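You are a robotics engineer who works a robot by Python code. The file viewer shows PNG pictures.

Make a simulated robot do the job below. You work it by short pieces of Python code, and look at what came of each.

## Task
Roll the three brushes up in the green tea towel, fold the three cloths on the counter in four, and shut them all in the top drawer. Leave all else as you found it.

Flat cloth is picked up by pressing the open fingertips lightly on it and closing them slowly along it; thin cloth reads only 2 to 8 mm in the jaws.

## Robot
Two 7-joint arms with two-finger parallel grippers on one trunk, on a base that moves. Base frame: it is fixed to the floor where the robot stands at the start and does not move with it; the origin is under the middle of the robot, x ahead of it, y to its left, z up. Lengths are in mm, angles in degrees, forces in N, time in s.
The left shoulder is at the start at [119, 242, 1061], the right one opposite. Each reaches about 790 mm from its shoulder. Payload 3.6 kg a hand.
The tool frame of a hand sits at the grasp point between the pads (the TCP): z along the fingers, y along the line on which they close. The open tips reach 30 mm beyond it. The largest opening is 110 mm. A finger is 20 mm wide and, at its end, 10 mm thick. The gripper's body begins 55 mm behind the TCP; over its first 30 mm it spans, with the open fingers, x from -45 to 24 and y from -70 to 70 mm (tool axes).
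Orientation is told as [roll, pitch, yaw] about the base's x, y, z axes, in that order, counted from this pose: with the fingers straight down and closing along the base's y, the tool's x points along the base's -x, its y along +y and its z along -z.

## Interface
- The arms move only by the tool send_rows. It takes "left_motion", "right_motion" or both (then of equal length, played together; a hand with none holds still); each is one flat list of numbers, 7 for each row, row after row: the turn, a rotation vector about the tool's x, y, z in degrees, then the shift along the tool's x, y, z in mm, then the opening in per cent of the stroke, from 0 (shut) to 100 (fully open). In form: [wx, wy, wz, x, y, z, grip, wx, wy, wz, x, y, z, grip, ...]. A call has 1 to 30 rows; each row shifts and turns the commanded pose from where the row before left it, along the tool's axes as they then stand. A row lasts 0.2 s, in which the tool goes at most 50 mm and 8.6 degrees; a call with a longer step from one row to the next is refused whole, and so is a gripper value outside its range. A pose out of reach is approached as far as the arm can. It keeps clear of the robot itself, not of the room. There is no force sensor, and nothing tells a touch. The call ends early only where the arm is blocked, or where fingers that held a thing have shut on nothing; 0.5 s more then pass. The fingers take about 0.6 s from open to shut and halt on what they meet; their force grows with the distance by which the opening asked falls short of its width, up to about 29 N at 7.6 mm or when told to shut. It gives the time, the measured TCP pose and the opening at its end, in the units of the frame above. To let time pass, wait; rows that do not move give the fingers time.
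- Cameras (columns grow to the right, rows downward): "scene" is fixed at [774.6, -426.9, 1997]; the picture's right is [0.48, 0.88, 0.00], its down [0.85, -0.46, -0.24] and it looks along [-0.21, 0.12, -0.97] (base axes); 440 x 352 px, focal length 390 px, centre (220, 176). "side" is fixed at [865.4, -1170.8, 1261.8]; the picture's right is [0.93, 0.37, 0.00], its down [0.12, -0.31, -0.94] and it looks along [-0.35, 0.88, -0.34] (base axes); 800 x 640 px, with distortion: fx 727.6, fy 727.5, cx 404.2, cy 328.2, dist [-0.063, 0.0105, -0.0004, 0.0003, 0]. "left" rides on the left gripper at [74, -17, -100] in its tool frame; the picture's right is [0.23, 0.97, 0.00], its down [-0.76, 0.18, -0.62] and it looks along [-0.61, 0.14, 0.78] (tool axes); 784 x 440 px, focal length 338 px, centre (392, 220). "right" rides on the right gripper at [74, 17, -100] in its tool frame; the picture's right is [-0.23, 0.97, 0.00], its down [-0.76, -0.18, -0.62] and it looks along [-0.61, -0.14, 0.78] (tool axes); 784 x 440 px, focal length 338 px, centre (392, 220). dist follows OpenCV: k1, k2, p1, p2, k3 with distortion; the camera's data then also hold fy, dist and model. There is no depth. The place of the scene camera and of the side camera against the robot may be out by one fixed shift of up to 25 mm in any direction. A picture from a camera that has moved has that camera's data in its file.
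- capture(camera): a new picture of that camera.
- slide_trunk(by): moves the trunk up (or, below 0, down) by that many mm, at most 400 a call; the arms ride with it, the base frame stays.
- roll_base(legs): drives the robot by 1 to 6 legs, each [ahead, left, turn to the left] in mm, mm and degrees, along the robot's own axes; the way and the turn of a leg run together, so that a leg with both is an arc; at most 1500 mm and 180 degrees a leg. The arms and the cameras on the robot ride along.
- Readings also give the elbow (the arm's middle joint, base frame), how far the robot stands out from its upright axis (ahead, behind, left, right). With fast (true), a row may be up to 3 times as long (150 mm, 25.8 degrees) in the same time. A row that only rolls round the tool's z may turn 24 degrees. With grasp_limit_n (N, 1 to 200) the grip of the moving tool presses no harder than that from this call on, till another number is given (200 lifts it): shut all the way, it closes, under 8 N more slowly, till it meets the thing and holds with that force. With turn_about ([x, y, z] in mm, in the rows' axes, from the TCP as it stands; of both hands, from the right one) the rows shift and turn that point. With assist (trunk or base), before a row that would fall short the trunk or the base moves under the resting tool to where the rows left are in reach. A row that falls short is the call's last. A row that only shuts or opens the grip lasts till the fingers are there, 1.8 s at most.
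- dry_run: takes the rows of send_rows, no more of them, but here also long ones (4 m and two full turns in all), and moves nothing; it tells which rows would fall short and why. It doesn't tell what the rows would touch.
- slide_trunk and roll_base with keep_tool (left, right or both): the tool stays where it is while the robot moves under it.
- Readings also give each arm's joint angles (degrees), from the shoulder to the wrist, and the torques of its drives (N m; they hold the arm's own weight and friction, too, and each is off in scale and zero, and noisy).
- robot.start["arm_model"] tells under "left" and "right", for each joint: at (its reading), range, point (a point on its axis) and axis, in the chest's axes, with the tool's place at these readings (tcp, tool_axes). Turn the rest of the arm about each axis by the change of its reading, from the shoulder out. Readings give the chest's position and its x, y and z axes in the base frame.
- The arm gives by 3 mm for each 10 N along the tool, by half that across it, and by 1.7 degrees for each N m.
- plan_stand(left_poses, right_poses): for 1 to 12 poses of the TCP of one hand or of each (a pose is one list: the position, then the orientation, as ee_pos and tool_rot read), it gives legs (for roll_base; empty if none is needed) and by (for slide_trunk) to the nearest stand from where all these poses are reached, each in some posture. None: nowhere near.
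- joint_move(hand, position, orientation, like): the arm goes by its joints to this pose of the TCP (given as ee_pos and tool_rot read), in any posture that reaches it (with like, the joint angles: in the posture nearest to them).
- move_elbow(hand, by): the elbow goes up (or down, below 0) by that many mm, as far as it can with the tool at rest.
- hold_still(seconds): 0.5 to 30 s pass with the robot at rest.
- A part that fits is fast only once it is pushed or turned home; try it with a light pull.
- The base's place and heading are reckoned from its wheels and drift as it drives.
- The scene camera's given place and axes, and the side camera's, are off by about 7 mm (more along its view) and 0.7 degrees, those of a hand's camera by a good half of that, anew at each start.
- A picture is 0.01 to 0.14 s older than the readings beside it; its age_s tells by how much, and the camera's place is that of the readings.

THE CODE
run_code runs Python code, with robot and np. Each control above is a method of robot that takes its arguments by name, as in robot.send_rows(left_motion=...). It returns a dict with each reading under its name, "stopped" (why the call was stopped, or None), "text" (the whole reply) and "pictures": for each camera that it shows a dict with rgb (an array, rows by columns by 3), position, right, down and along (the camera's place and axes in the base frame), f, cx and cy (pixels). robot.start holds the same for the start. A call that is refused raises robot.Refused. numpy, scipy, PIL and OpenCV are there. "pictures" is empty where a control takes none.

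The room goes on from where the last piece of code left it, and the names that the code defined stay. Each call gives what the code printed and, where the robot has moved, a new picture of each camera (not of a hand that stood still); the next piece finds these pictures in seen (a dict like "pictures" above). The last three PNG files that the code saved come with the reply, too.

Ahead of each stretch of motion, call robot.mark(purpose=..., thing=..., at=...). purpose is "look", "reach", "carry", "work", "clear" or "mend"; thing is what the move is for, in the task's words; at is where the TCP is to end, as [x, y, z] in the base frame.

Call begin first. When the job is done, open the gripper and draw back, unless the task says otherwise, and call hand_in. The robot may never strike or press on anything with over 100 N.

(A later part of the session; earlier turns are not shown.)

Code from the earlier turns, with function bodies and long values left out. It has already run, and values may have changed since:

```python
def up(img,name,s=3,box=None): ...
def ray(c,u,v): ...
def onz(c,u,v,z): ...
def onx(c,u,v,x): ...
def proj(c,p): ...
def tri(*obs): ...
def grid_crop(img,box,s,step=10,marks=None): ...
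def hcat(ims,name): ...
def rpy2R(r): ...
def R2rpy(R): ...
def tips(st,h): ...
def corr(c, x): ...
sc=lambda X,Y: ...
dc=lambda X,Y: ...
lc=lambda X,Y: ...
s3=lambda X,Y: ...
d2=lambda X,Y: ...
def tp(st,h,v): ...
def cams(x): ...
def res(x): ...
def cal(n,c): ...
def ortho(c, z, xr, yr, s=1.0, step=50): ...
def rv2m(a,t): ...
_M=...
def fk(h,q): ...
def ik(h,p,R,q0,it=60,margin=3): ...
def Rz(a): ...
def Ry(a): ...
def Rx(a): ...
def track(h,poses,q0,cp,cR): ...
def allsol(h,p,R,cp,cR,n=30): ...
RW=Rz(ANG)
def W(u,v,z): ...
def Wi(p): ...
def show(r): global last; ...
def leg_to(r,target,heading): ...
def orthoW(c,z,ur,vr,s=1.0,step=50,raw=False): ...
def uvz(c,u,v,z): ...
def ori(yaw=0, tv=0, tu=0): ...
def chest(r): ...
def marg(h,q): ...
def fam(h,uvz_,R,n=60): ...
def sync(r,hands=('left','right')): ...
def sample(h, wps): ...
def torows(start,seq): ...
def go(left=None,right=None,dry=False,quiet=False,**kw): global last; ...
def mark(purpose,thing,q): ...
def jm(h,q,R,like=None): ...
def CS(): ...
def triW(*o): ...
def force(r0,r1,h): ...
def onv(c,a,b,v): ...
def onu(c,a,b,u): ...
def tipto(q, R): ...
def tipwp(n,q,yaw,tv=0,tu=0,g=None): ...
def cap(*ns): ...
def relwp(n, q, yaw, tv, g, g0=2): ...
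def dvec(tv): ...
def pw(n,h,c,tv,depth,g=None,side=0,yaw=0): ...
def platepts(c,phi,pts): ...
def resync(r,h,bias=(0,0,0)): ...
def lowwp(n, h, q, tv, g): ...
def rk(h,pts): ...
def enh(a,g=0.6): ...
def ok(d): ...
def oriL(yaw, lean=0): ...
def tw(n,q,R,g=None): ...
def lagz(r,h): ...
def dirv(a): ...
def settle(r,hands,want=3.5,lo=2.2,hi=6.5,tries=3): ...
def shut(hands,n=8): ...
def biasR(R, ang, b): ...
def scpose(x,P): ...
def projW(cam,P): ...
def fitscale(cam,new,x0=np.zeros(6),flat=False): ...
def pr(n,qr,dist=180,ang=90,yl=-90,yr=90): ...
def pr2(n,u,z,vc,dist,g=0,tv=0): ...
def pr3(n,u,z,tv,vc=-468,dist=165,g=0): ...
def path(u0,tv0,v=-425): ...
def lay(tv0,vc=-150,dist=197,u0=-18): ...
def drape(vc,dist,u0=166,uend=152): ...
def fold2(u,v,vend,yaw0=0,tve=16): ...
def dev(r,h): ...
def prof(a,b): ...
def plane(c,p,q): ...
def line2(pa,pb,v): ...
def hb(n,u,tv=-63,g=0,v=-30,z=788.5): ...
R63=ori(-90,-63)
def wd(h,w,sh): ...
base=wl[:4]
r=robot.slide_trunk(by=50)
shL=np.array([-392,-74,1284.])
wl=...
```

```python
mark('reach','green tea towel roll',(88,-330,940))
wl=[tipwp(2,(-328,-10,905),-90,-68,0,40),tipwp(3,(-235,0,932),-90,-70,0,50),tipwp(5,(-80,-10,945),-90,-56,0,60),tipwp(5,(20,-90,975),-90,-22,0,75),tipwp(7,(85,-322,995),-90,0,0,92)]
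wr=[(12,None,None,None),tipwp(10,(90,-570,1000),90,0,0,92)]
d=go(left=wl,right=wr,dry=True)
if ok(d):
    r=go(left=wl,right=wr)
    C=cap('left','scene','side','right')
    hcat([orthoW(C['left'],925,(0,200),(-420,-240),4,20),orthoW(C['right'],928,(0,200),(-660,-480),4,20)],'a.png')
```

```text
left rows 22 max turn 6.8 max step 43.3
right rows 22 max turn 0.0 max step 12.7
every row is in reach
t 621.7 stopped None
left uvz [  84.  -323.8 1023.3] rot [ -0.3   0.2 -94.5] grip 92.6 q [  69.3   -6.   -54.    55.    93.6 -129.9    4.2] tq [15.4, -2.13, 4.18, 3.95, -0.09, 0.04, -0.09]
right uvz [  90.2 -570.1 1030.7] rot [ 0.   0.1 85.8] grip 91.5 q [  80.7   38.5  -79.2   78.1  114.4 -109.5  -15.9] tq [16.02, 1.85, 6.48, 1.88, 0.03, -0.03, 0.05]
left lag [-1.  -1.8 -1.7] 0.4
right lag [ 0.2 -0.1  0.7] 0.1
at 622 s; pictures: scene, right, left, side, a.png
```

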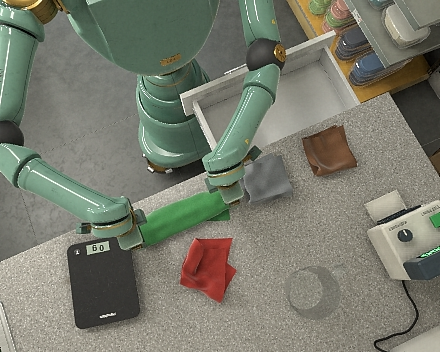

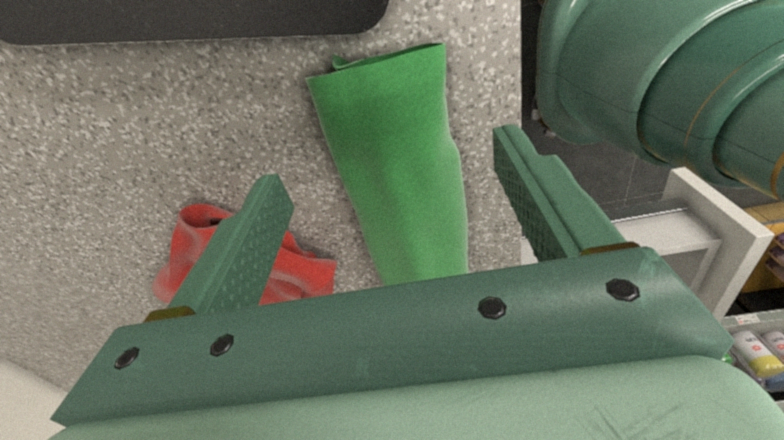

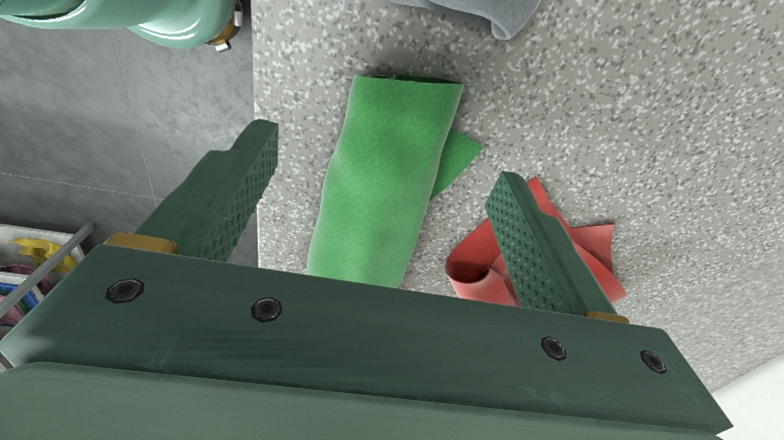

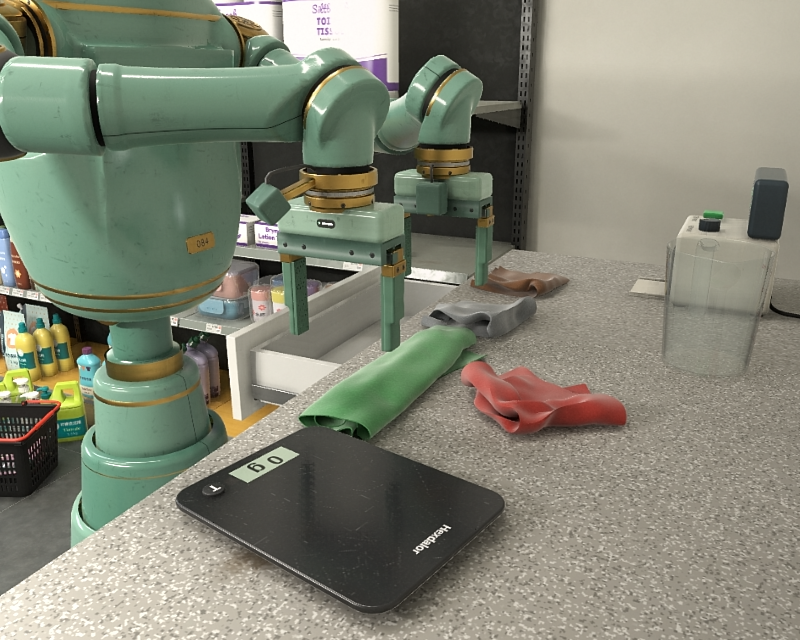

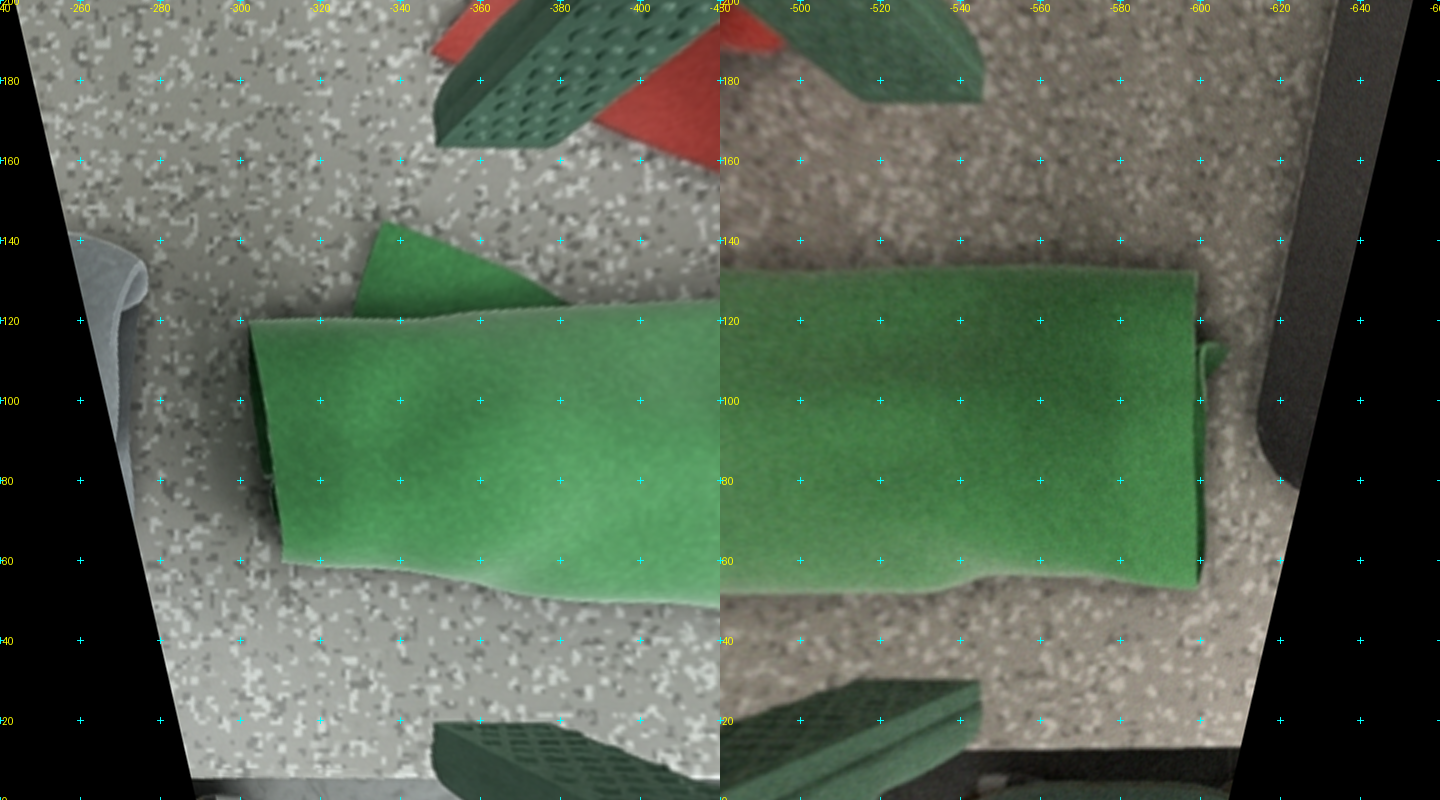

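```python
def pl(n,u,z,vl,g=0,tv=0,ds=238): return tipwp(n,(u,vl,z),-90,tv,0,g),tipwp(n,(u+4,vl-ds,z+3.5),90,tv,0,g)
w=[pl(3,89,940,-337,86),pl(2,89,909.5,-337,84)]
wl=[a for a,b in w];wr=[(n,p,R,93) for a,(n,p,R,g) in w]
test=[pl(5,89,1020,-337),pl(10,-60,1000,0),pl(4,-85,860,22),pl(4,-185,770,22,0,20)]
d=go(left=wl+[a for a,b in test],right=wr+[b for a,b in test],dry=True)
if ok(d):
    r=go(left=wl,right=wr)
    r=go(left=[(7,None,None,0),(2,None,None,0)],right=[(7,None,None,0),(2,None,None,0)])
    C=cap('left','side','right')
    hcat([grid_crop(enh(C['side']['rgb'],0.8),(280,300,520,460),4,50)],'a.png')
```

```text
left rows 28 max turn 5.0 max step 47.8
right rows 28 max turn 5.0 max step 47.8
every row is in reach
t 623.3 stopped None
left uvz [  87.9 -338.7  937.8] rot [  0.    0.1 -94.5] grip 84.8 q [  65.7  -11.6  -57.2   39.2   78.2 -108.6  -13. ] tq [15.41, -3.13, 3.17, 4.0, 0.1, -0.12, -0.1]
right uvz [  93.4 -575.4  943.2] rot [ 0.   0.  85.8] grip 91.5 q [ 71.2  35.3 -78.3  70.4 103.1 -98.5 -25.4] tq [15.46, 2.25, 5.9, 2.34, 0.0, -0.01, 0.03]
left lag [-1.1 -1.7 -1.7] 0.2
right lag [ 0.4 -0.4  0.2] 0.1
t 632.5 stopped None
left uvz [  87.8 -338.8  938. ] rot [  0.    0.2 -94.2] grip 16.2 q [  65.7  -11.7  -57.2   39.1   78.1 -108.7  -12.6] tq [14.2, -2.47, 2.5, 2.71, -0.23, -0.7, -0.44]
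right uvz [  93.  -575.7  944.4] rot [ 0.  -0.2 85.9] grip 7.8 q [ 71.2  35.4 -78.1  70.6 103.3 -98.6 -25.5] tq [15.32, 3.05, 5.69, 1.0, -0.54, -0.25, 0.03]
left lag [-1.2 -1.8 -1.5] 0.2
right lag [ 0.  -0.7  1.4] 0.3
at 633 s; pictures: scene, right, left, side, a.png
```

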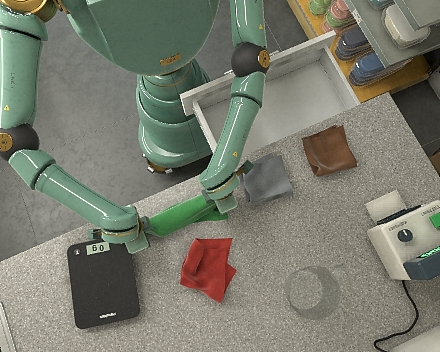

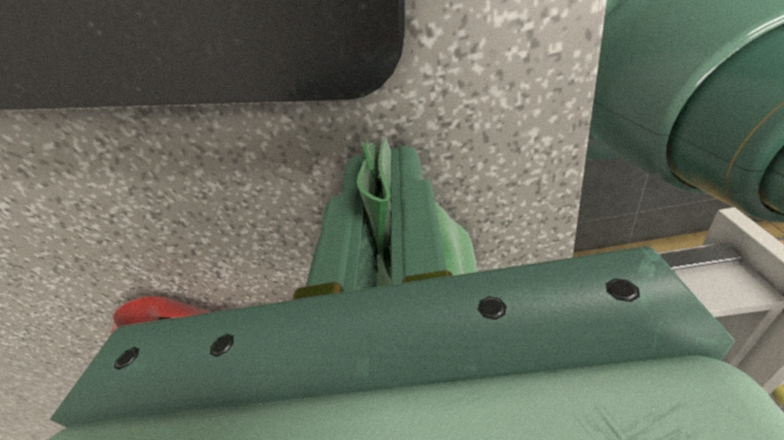

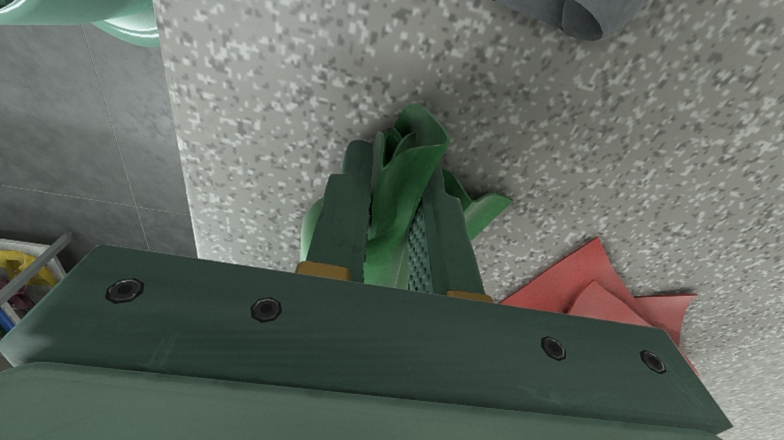

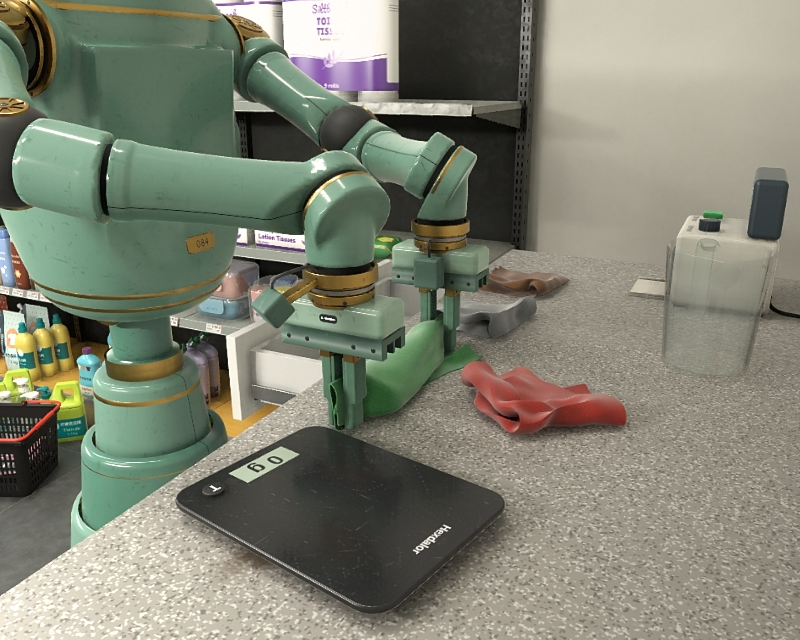

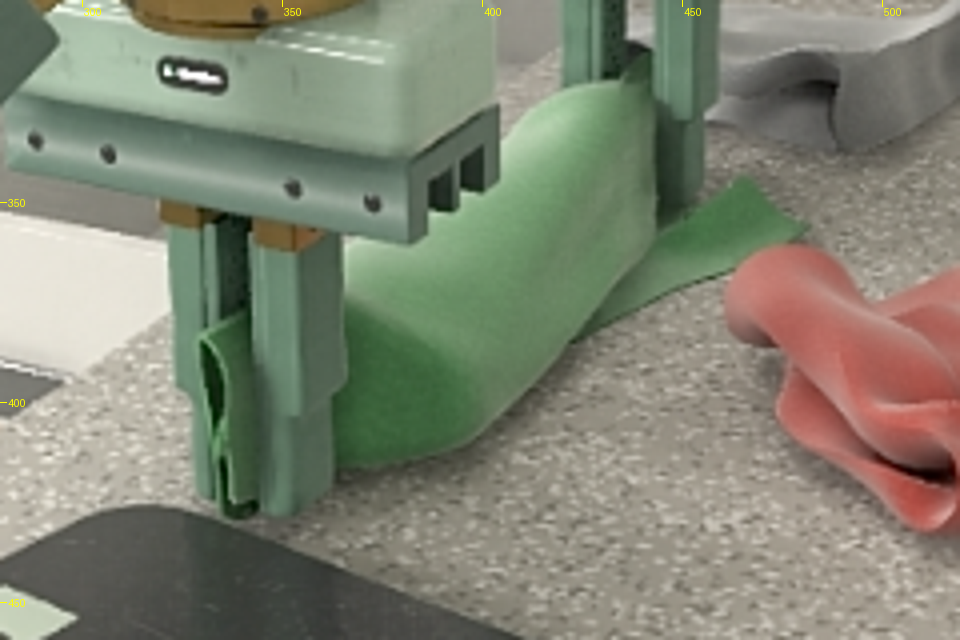

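```python
resync(r,'left',(0,0,0))
mark('carry','green tea towel roll',(-185,22,795))
w=[pl(3,86,965,-338,ds=237),pl(3,50,1015,-320,ds=237),pl(4,-45,1010,-235,ds=237)]
wl=[a for a,b in w];wr=[b for a,b in w]
d=go(left=wl,right=wr,dry=True)
if ok(d):
    r=go(left=wl,right=wr)
    C=cap('left','side','right','scene')
    hcat([grid_crop(enh(C['side']['rgb'],0.8),(240,200,480,400),4,50),grid_crop(enh(C['scene']['rgb'],0.8),(120,90,300,230),5,50)],'a.png')
```

```text
left rows 10 max turn 0.1 max step 39.5
right rows 10 max turn 0.0 max step 39.5
every row is in reach
t 635.0 stopped None
left uvz [ -44.6 -234.8 1039.8] rot [  0.    0.1 -94.2] grip 16.2 q [  66.    23.4  -66.4  107.3  119.9 -137.5   37.1] tq [12.86, -0.1, 5.52, 1.67, 0.26, -0.47, -0.39]
right uvz [ -41.4 -472.7 1043.7] rot [-0.1  0.  85.9] grip 7.8 q [  83.2   40.8  -86.   113.2  116.4 -109.8   17.5] tq [13.56, 1.58, 6.93, -0.07, -0.31, -0.44, 0.0]
left lag [ 0.4  0.2 -0.2] 0.1
right lag [-0.4 -0.7  0.2] 0.2
at 637 s; pictures: scene, right, left, side, a.png
```

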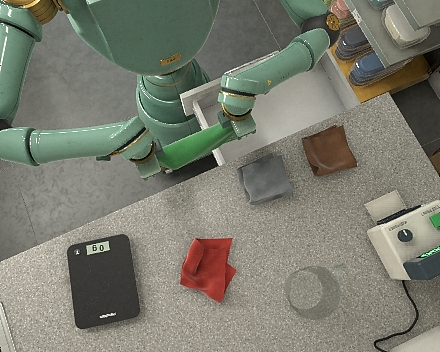

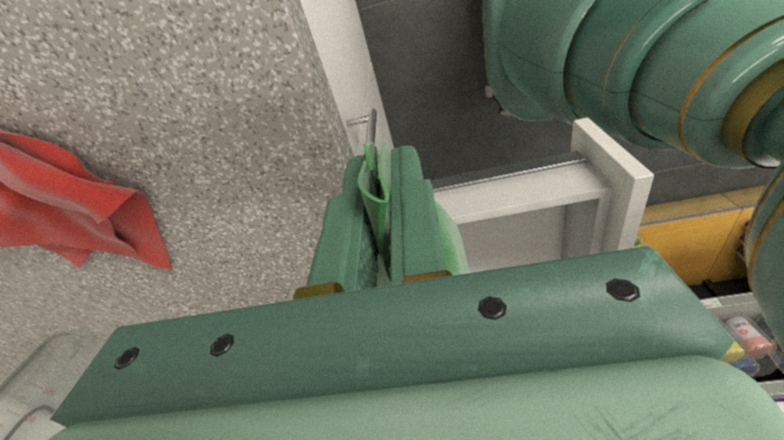

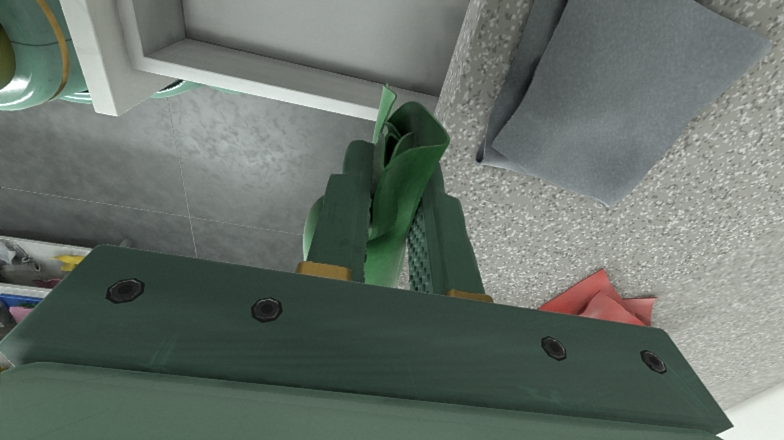

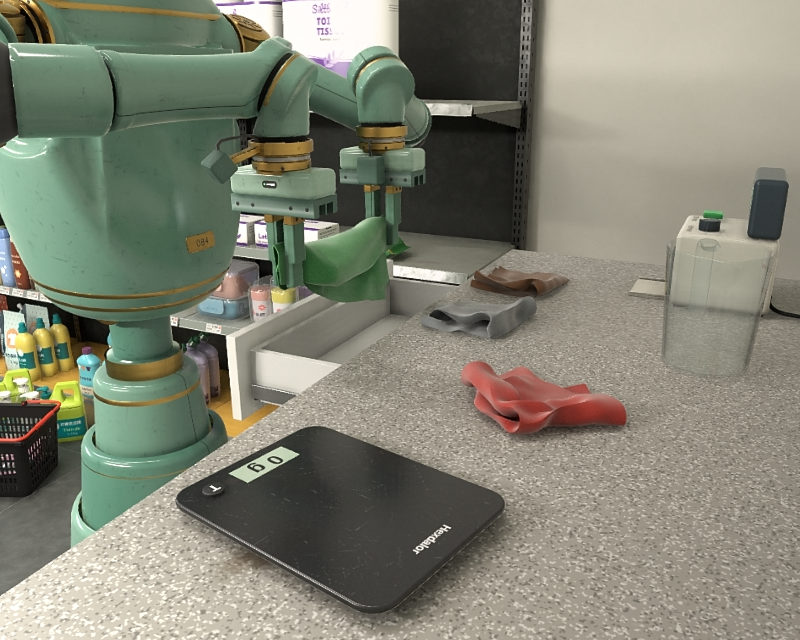

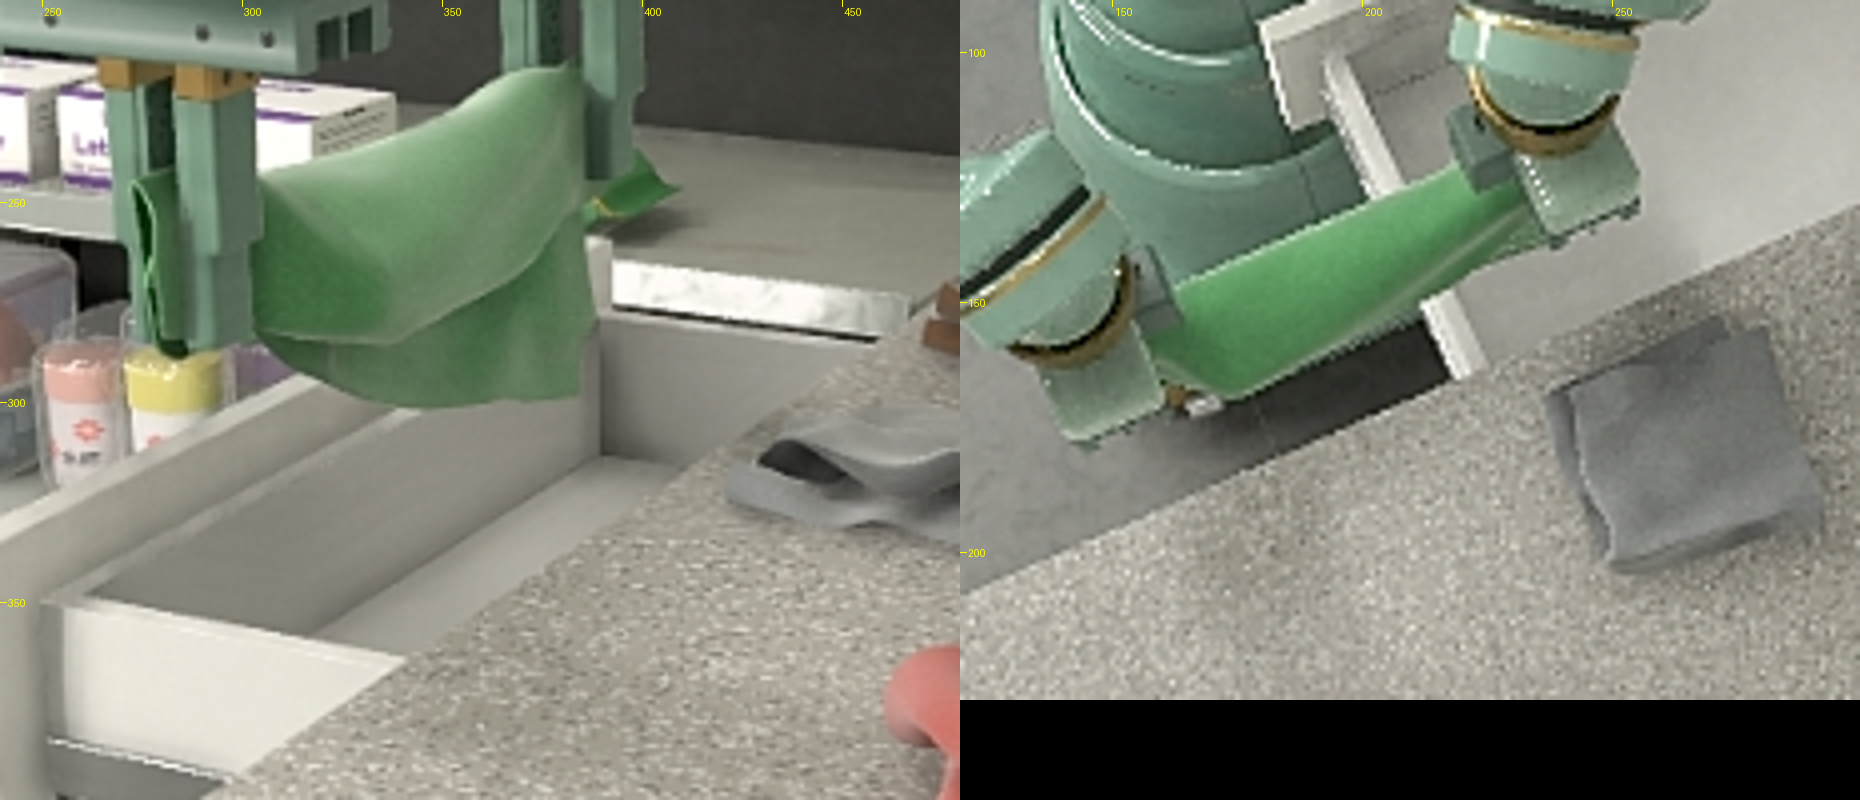

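```python
Ca=C
w=[pl(5,-75,975,-50,ds=237),pl(4,-80,880,20,ds=237)]
wl=[a for a,b in w];wr=[b for a,b in w]
d=go(left=wl,right=wr,dry=True)
if ok(d):
    r=go(left=wl,right=wr)
    C=cap('left','side','right','scene')
    hcat([grid_crop(enh(Ca['right']['rgb'],0.8),(500,100,680,280),4,20),grid_crop(enh(Ca['left']['rgb'],0.8),(100,0,280,120),4,20)],'a.png')
```

```text
left rows 9 max turn 0.0 max step 46.7
right rows 9 max turn 0.0 max step 46.7
every row is in reach
t 644.2 stopped None
left uvz [-78.8  21.9 910.8] rot [ -0.1  -0.2 -94.3] grip 15.9 q [  21.3   53.3  -31.5  110.4   91.9 -114.2  -17.5] tq [6.79, 9.25, 5.65, 1.99, -0.51, -0.72, -0.34]
right uvz [ -76.7 -217.2  913.5] rot [-0.1  0.1 86. ] grip 7.8 q [ 69.6  -5.6 -94.8  76.2  96.9 -99.1  24.8] tq [12.83, -0.99, 5.17, 1.64, -0.32, -0.5, 0.0]
left lag [1.2 1.9 0.8] 0.2
right lag [-0.7 -0.2  0. ] 0.3
at 645 s; pictures: scene, right, left, side, a.png
```

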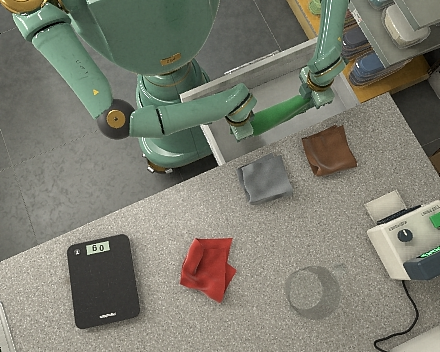

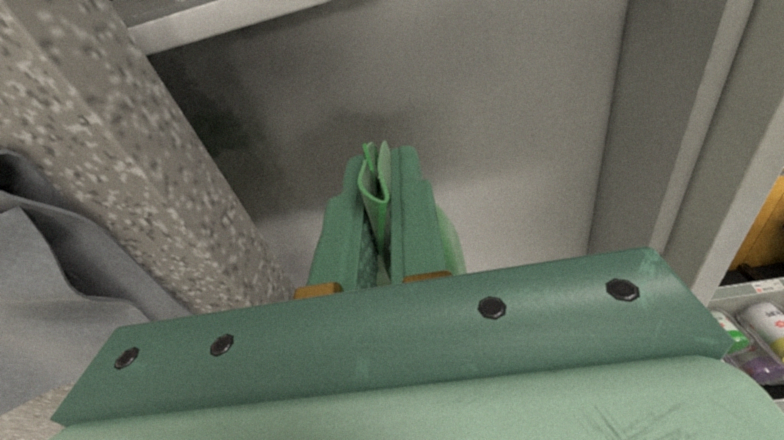

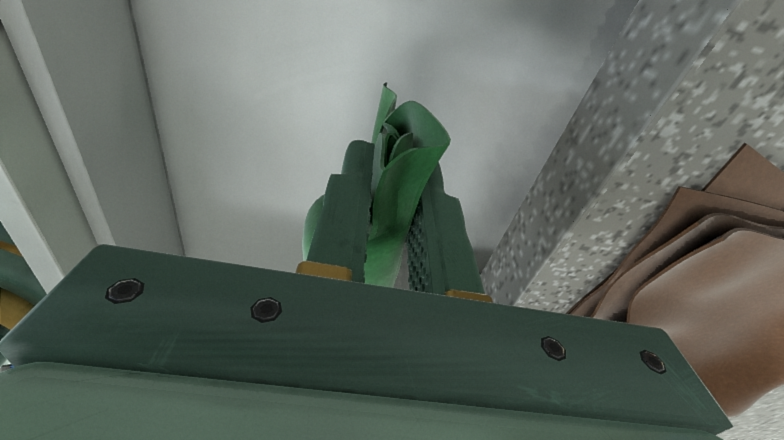

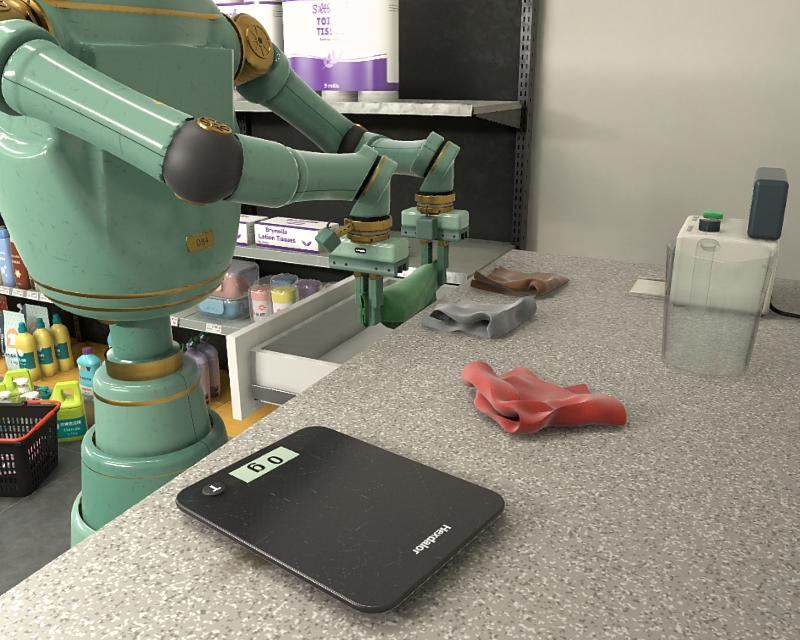

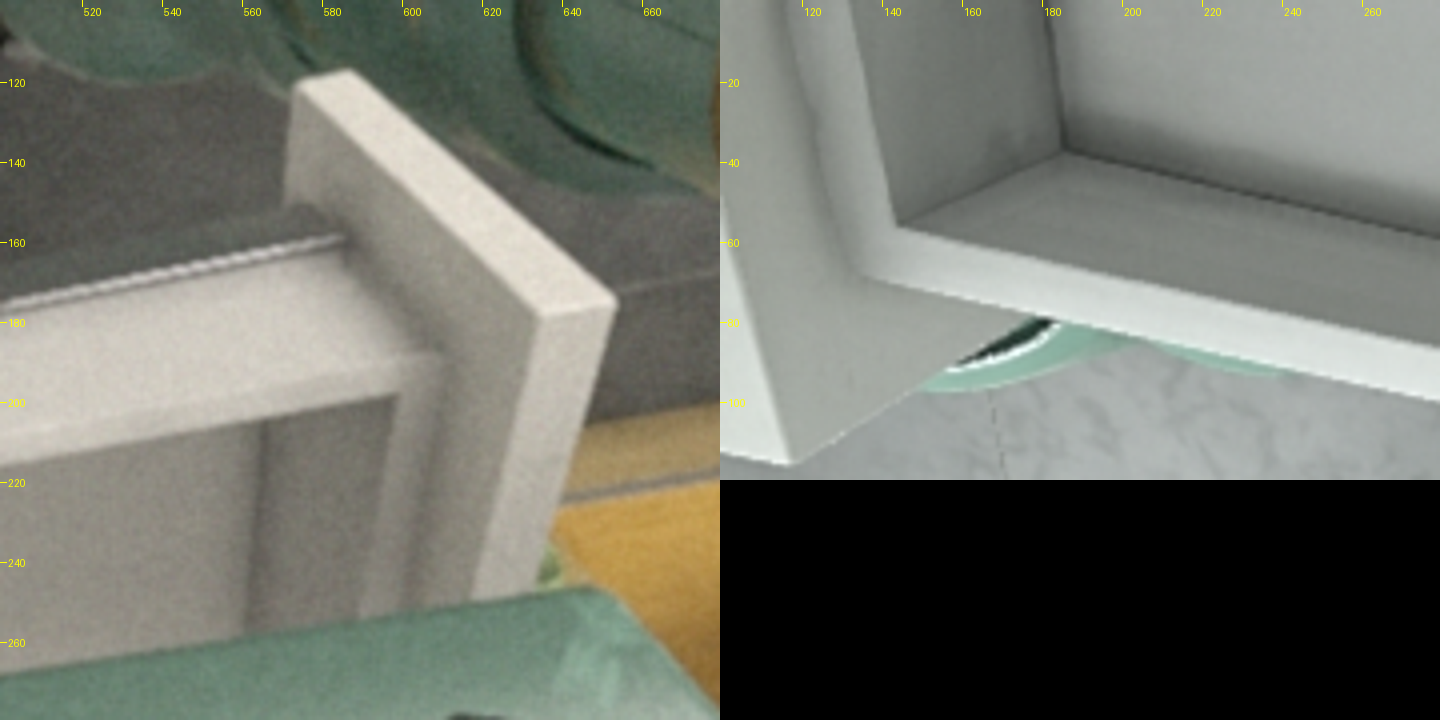

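```python
t,e=triW((Ca['left'],143.5,56),(Ca['right'],599,198));print('top inner corner',t,e)
print('panel corner',triW((Ca['left'],117,115),(Ca['right'],634,178.5)))
# floor corner lies under the top corner
o,d=ray(Ca['left'],185.3,37);o=Wi(o);d=RW.T@d;tt=((t-o)[:2]@d[:2])/(d[:2]@d[:2]);print('floor',o+tt*d)
for z in (748,755,762):
    print(z,uvz(C['left'],131,0,z),uvz(C['left'],184,250,z),uvz(C['right'],629,0,z),uvz(C['right'],588,250,z),uvz(Ca['left'],185.3,37,z))
```

```text
top inner corner [-242.9 -280.   829. ] [3.3, 3.3]
panel corner (array([-255.8, -322.2,  859.3]), [3.5, 3.5])
floor [-244.  -278.2  760.8]
748 [-252.4   27.9  748. ] [-253.9 -201.6  748. ] [-240.8 -231.4  748. ] [-244.    -0.1  748. ] [-250.3 -282.1  748. ]
755 [-248.1   29.7  755. ] [-249.5 -193.6  755. ] [-236.9 -232.9  755. ] [-240.    -7.8  755. ] [-246.9 -280.   755. ]
762 [-243.8   31.4  762. ] [-245.2 -185.6  762. ] [-233.1 -234.5  762. ] [-236.1  -15.5  762. ] [-243.5 -277.9  762. ]
at 645 s; pictures: none, as the robot has not moved
```

```python
w=[pl(2,-82,832,19,ds=237),pl(3,-122,798,19,0,10,237),pl(2,-160,781,19,0,19,237),pl(2,-186,773,19,0,25,237)]
wl=[a for a,b in w];wr=[b for a,b in w]
d=go(left=wl,right=wr,dry=True)
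if ok(d):
    r=go(left=wl,right=wr)
    C=cap('left','side','right','scene')
    hcat([grid_crop(enh(C['side']['rgb'],0.8),(240,250,440,400),4,50),grid_crop(enh(C['scene']['rgb'],0.8),(180,40,360,170),5,50)],'a.png')
```

```text
left rows 9 max turn 4.5 max step 26.8
right rows 9 max turn 4.5 max step 26.8
every row is in reach
t 647.3 stopped None
left uvz [-173.    21.1  800. ] rot [-24.9  -0.1 -94.1] grip 15.9 q [  17.1   46.9  -40.9   93.4   98.  -119.1  -20.1] tq [6.25, 10.01, 4.57, 2.64, -0.23, -0.89, -0.35]
right uvz [-169.5 -218.   804.4] rot [24.8 -0.2 85.7] grip 7.6 q [ 52.5 -10.5 -93.5  55.9 105.5 -96.3   7.4] tq [10.96, -3.05, 3.85, 2.96, 0.11, -0.64, -0.02]
left lag [ 0.4  2.1 -0.2] 0.2
right lag [-0.2  0.   0.7] 0.3
at 647 s; pictures: scene, right, left, side, a.png
```

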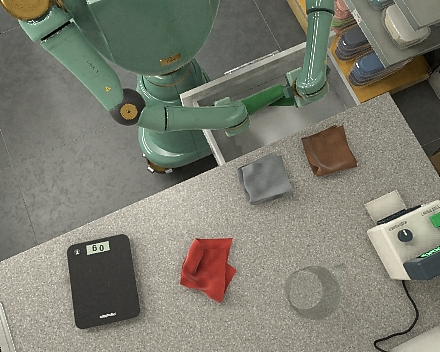

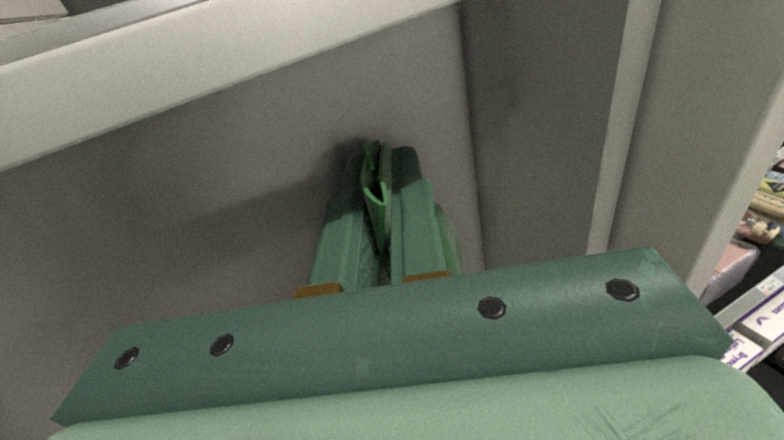

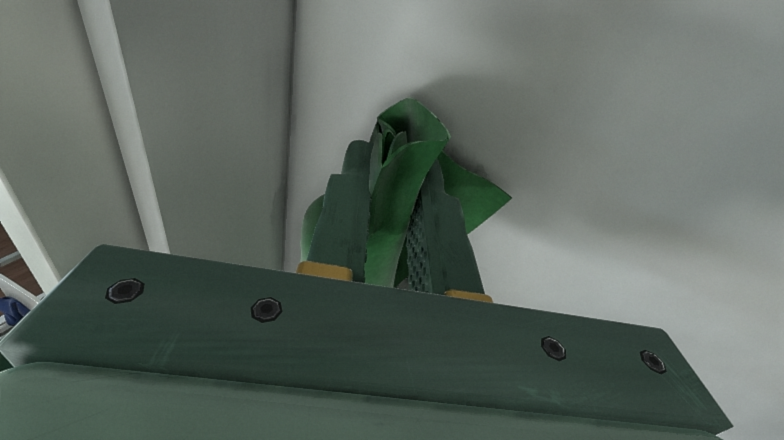

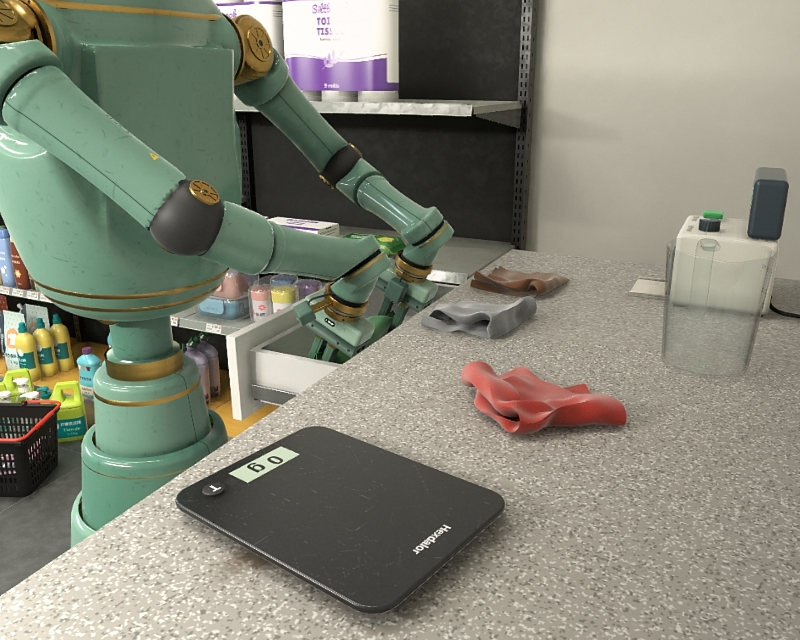

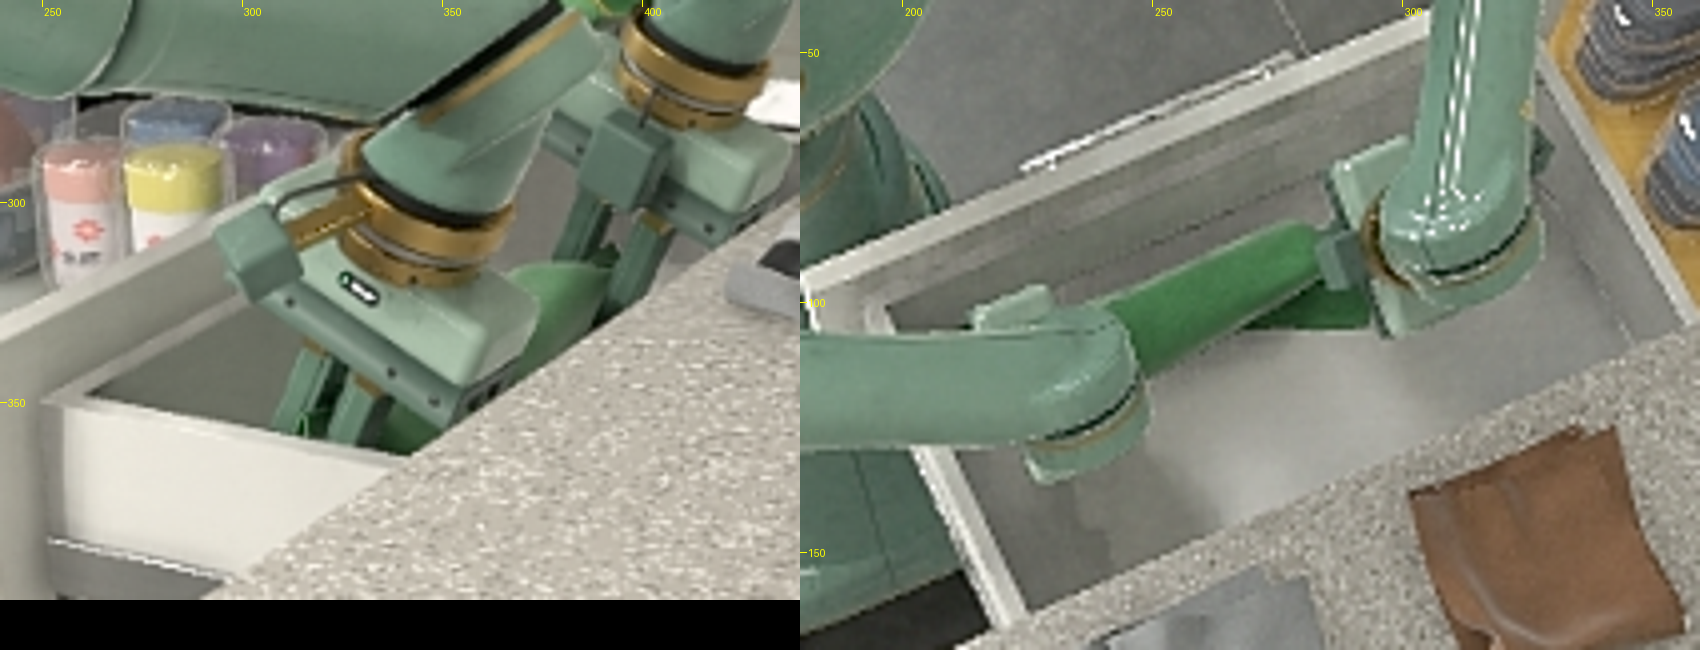

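```python
w=[pl(2,-197,768,19,0,25,237)]
r=go(left=[a for a,b in w],right=[b for a,b in w])
if max(lagz(r,'left'),lagz(r,'right'))<5:
    mark('clear','green tea towel roll',(-150,19,930))
    w=[pl(3,-209,774,19,42,25,237),pl(3,-186,830,19,46,18,237),pl(3,-150,900,19,52,0,237)]
    r=go(left=[a for a,b in w],right=[b for a,b in w])
    C=cap('left','side','right','scene')
    hcat([orthoW(C['left'],775,(-280,-40),(-160,120),3,20),orthoW(C['right'],778,(-280,-40),(-320,-40),3,20)],'a.png')
```

```text
t 648.1 stopped None
left uvz [-183.2   20.8  795.7] rot [-24.9  -0.2 -94.1] grip 15.9 q [  15.3   47.5  -40.7   94.5   96.7 -117.4  -20.6] tq [5.8, 9.61, 3.98, 2.41, -0.32, -0.78, -0.31]
right uvz [-180.3 -217.9  799.4] rot [24.8 -0.2 85.8] grip 7.6 q [ 51.5 -10.1 -94.1  57.6 104.3 -95.4   8.4] tq [11.01, -2.69, 3.62, 3.41, 0.07, -0.52, 0.01]
left lag [1.2 1.8 0.5] 0.3
right lag [-0.   0.1  0.7] 0.3
t 650.5 stopped None
left uvz [-148.3   20.1  930.5] rot [  0.    0.2 -94.8] grip 51.8 q [  10.3   65.2  -28.6  126.7   91.8 -107.8  -11.5] tq [6.09, 8.78, 5.43, 2.58, 0.1, -0.08, -0.15]
right uvz [-146.  -218.5  933.6] rot [-0.2  0.1 85.5] grip 51.6 q [  71.    -4.1  -97.7   92.6   98.7 -103.5   42. ] tq [11.35, -2.73, 6.34, 2.55, 0.15, -0.02, -0.03]
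left lag [1.7 1.1 0.5] 0.6
right lag [ 0.  -0.5  0.1] 0.3
at 651 s; pictures: scene, right, left, side, a.png
```

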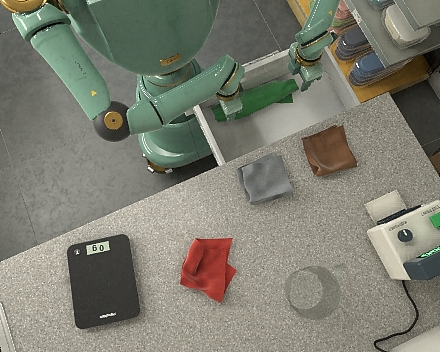

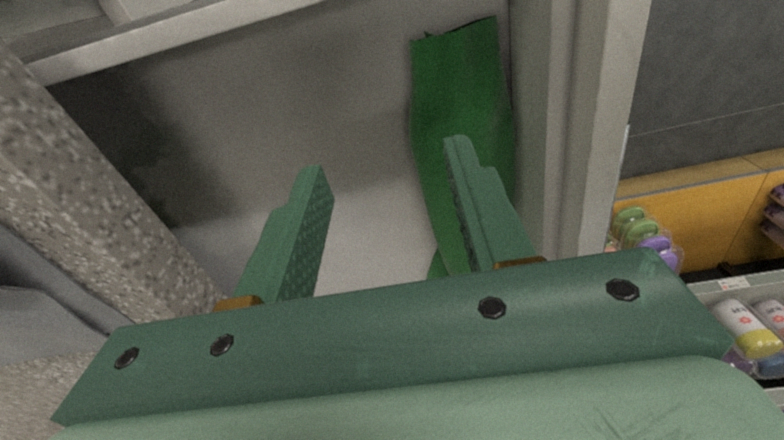

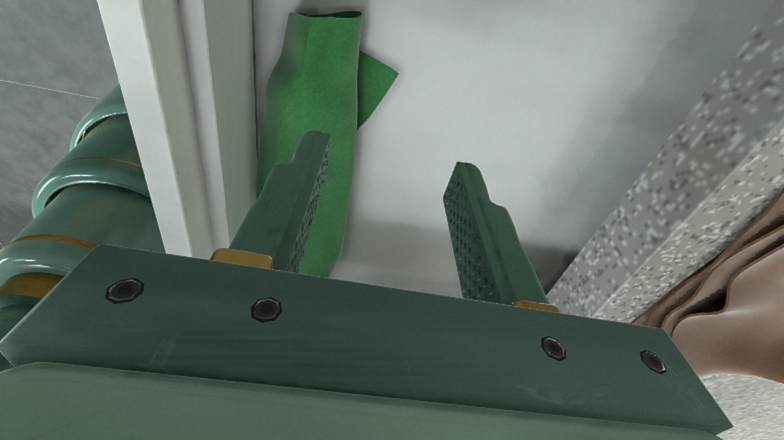

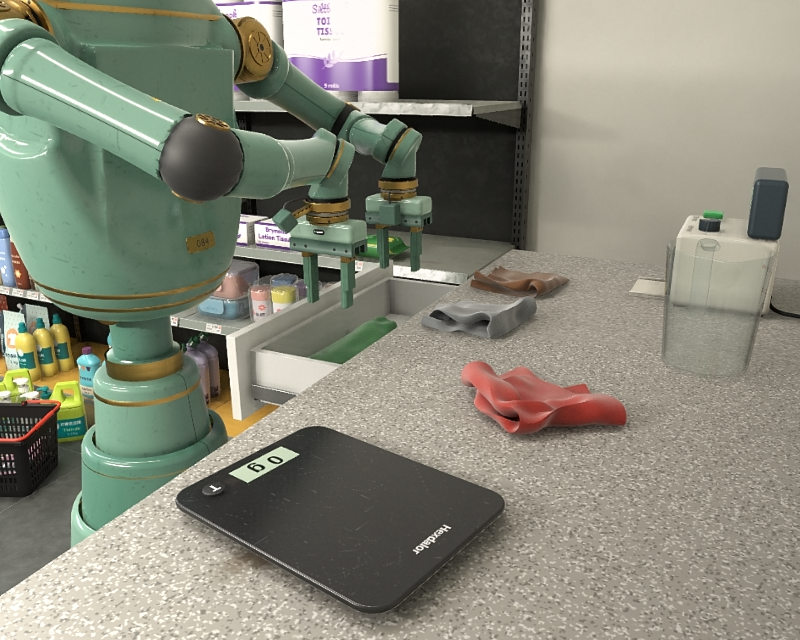

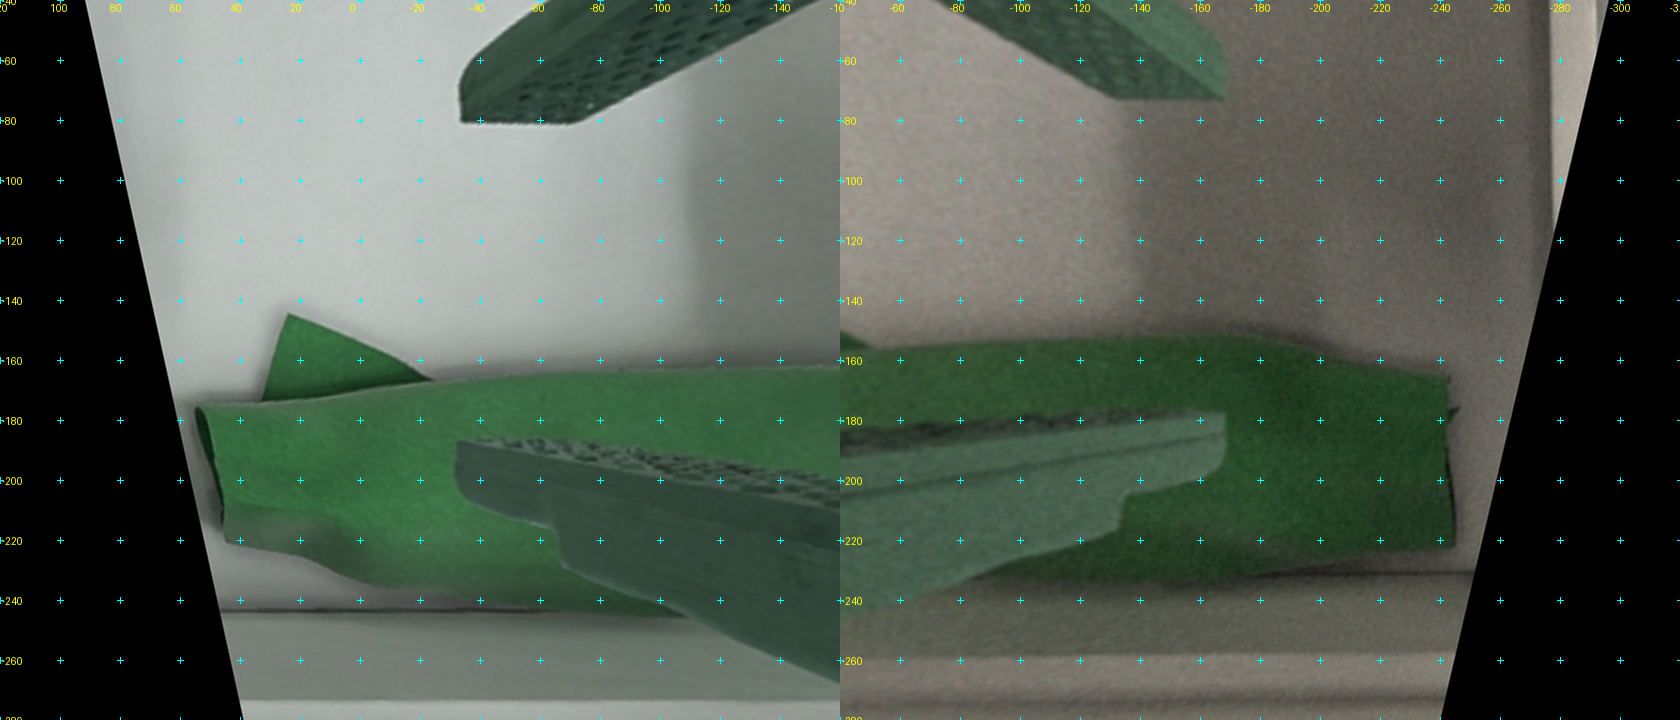

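```python
mark('reach','brown cloth',(90,-10,935))
resync(r,'left')
wl=[tipwp(3,(-70,10,960),-90,0,0,56),tipwp(5,(88,-12,975),-90,0,0,64)]
wr=[tipwp(3,(-110,-310,965),90,0,0,48),tipwp(5,(-10,-490,1020),90,0,0,44)]
d=go(left=wl,right=wr,dry=True)
if ok(d):
    r=go(left=wl,right=wr)
    C=cap('left','side','right','scene')
    hcat([orthoW(C['left'],912,(-20,200),(-120,100),3.5,20),grid_crop(enh(C['scene']['rgb'],0.8),(180,40,360,180),5,50)],'a.png')
```

```text
left rows 8 max turn 0.2 max step 39.2
right rows 8 max turn 0.0 max step 51.9
every row is in reach
right rows 8 max turn 0.0 max step 51.9
Traceback (most recent call last):
  File "code207", line 7, in <module>
    r=go(left=wl,right=wr)
  File "code12", line 35, in go
    if not dry: assert ms<=50 and all((np.linalg.norm(w[:3])<=8.6) for w in a)
                       ^^^^^^^^^^^^^^^^^^^^^^^^^^^^^^^^^^^^^^^^^^^^^^^^^^^^^^^
AssertionError
at 651 s; pictures: scene, side
```

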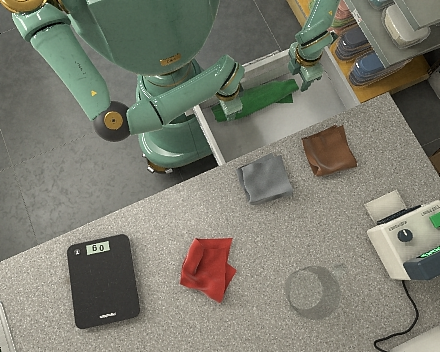

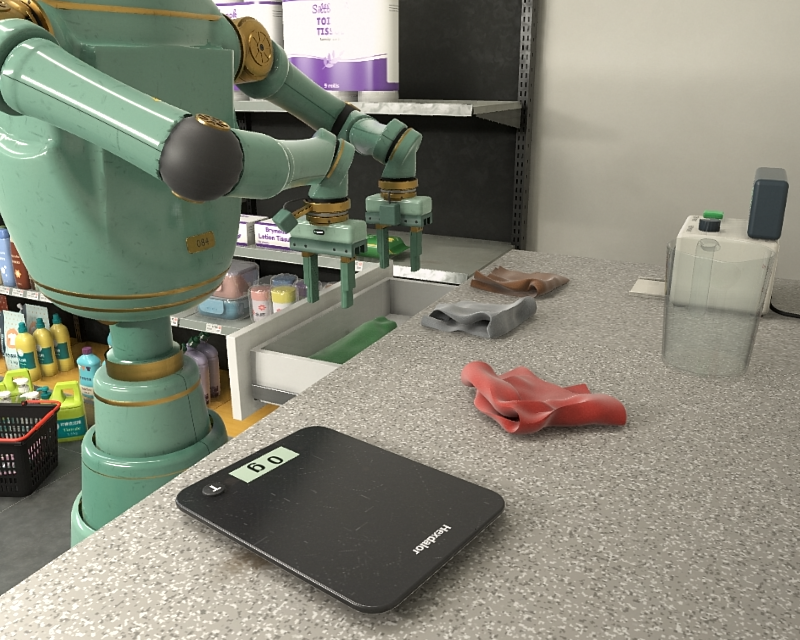

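```python
wl=[tipwp(4,(-70,10,960),-90,0,0,56),tipwp(5,(88,-12,975),-90,0,0,64)]
wr=[tipwp(4,(-110,-320,965),90,0,0,48),tipwp(5,(-10,-480,1020),90,0,0,44)]
d=go(left=wl,right=wr,dry=True)
if ok(d):
    r=go(left=wl,right=wr)
    C=cap('left','side','right','scene')
    hcat([orthoW(C['left'],912,(-20,200),(-120,100),3.5,20),grid_crop(enh(C['scene']['rgb'],0.8),(180,40,360,180),5,50)],'a.png')
```

```text
left rows 9 max turn 0.1 max step 38.8
right rows 9 max turn 0.0 max step 47.8
every row is in reach
t 653.1 stopped None
left uvz [  88.3  -10.9 1005.2] rot [ -0.3   0.  -94.2] grip 64.0 q [  56.9   32.5  -39.3   75.3  101.4 -134.   -17.1] tq [14.02, 2.71, 5.33, 2.75, -0.06, 0.08, -0.1]
right uvz [ -10.2 -481.  1050.4] rot [ 0.1 -0.2 86. ] grip 45.6 q [  84.4   39.7  -85.3  105.9  118.  -110.    11.4] tq [13.67, 0.24, 6.6, 0.61, -0.03, -0.02, 0.09]
left lag [0.3 1.1 0.2] 0.3
right lag [-0.2 -1.   0.4] 0.4
at 653 s; pictures: scene, right, left, side, a.png
```

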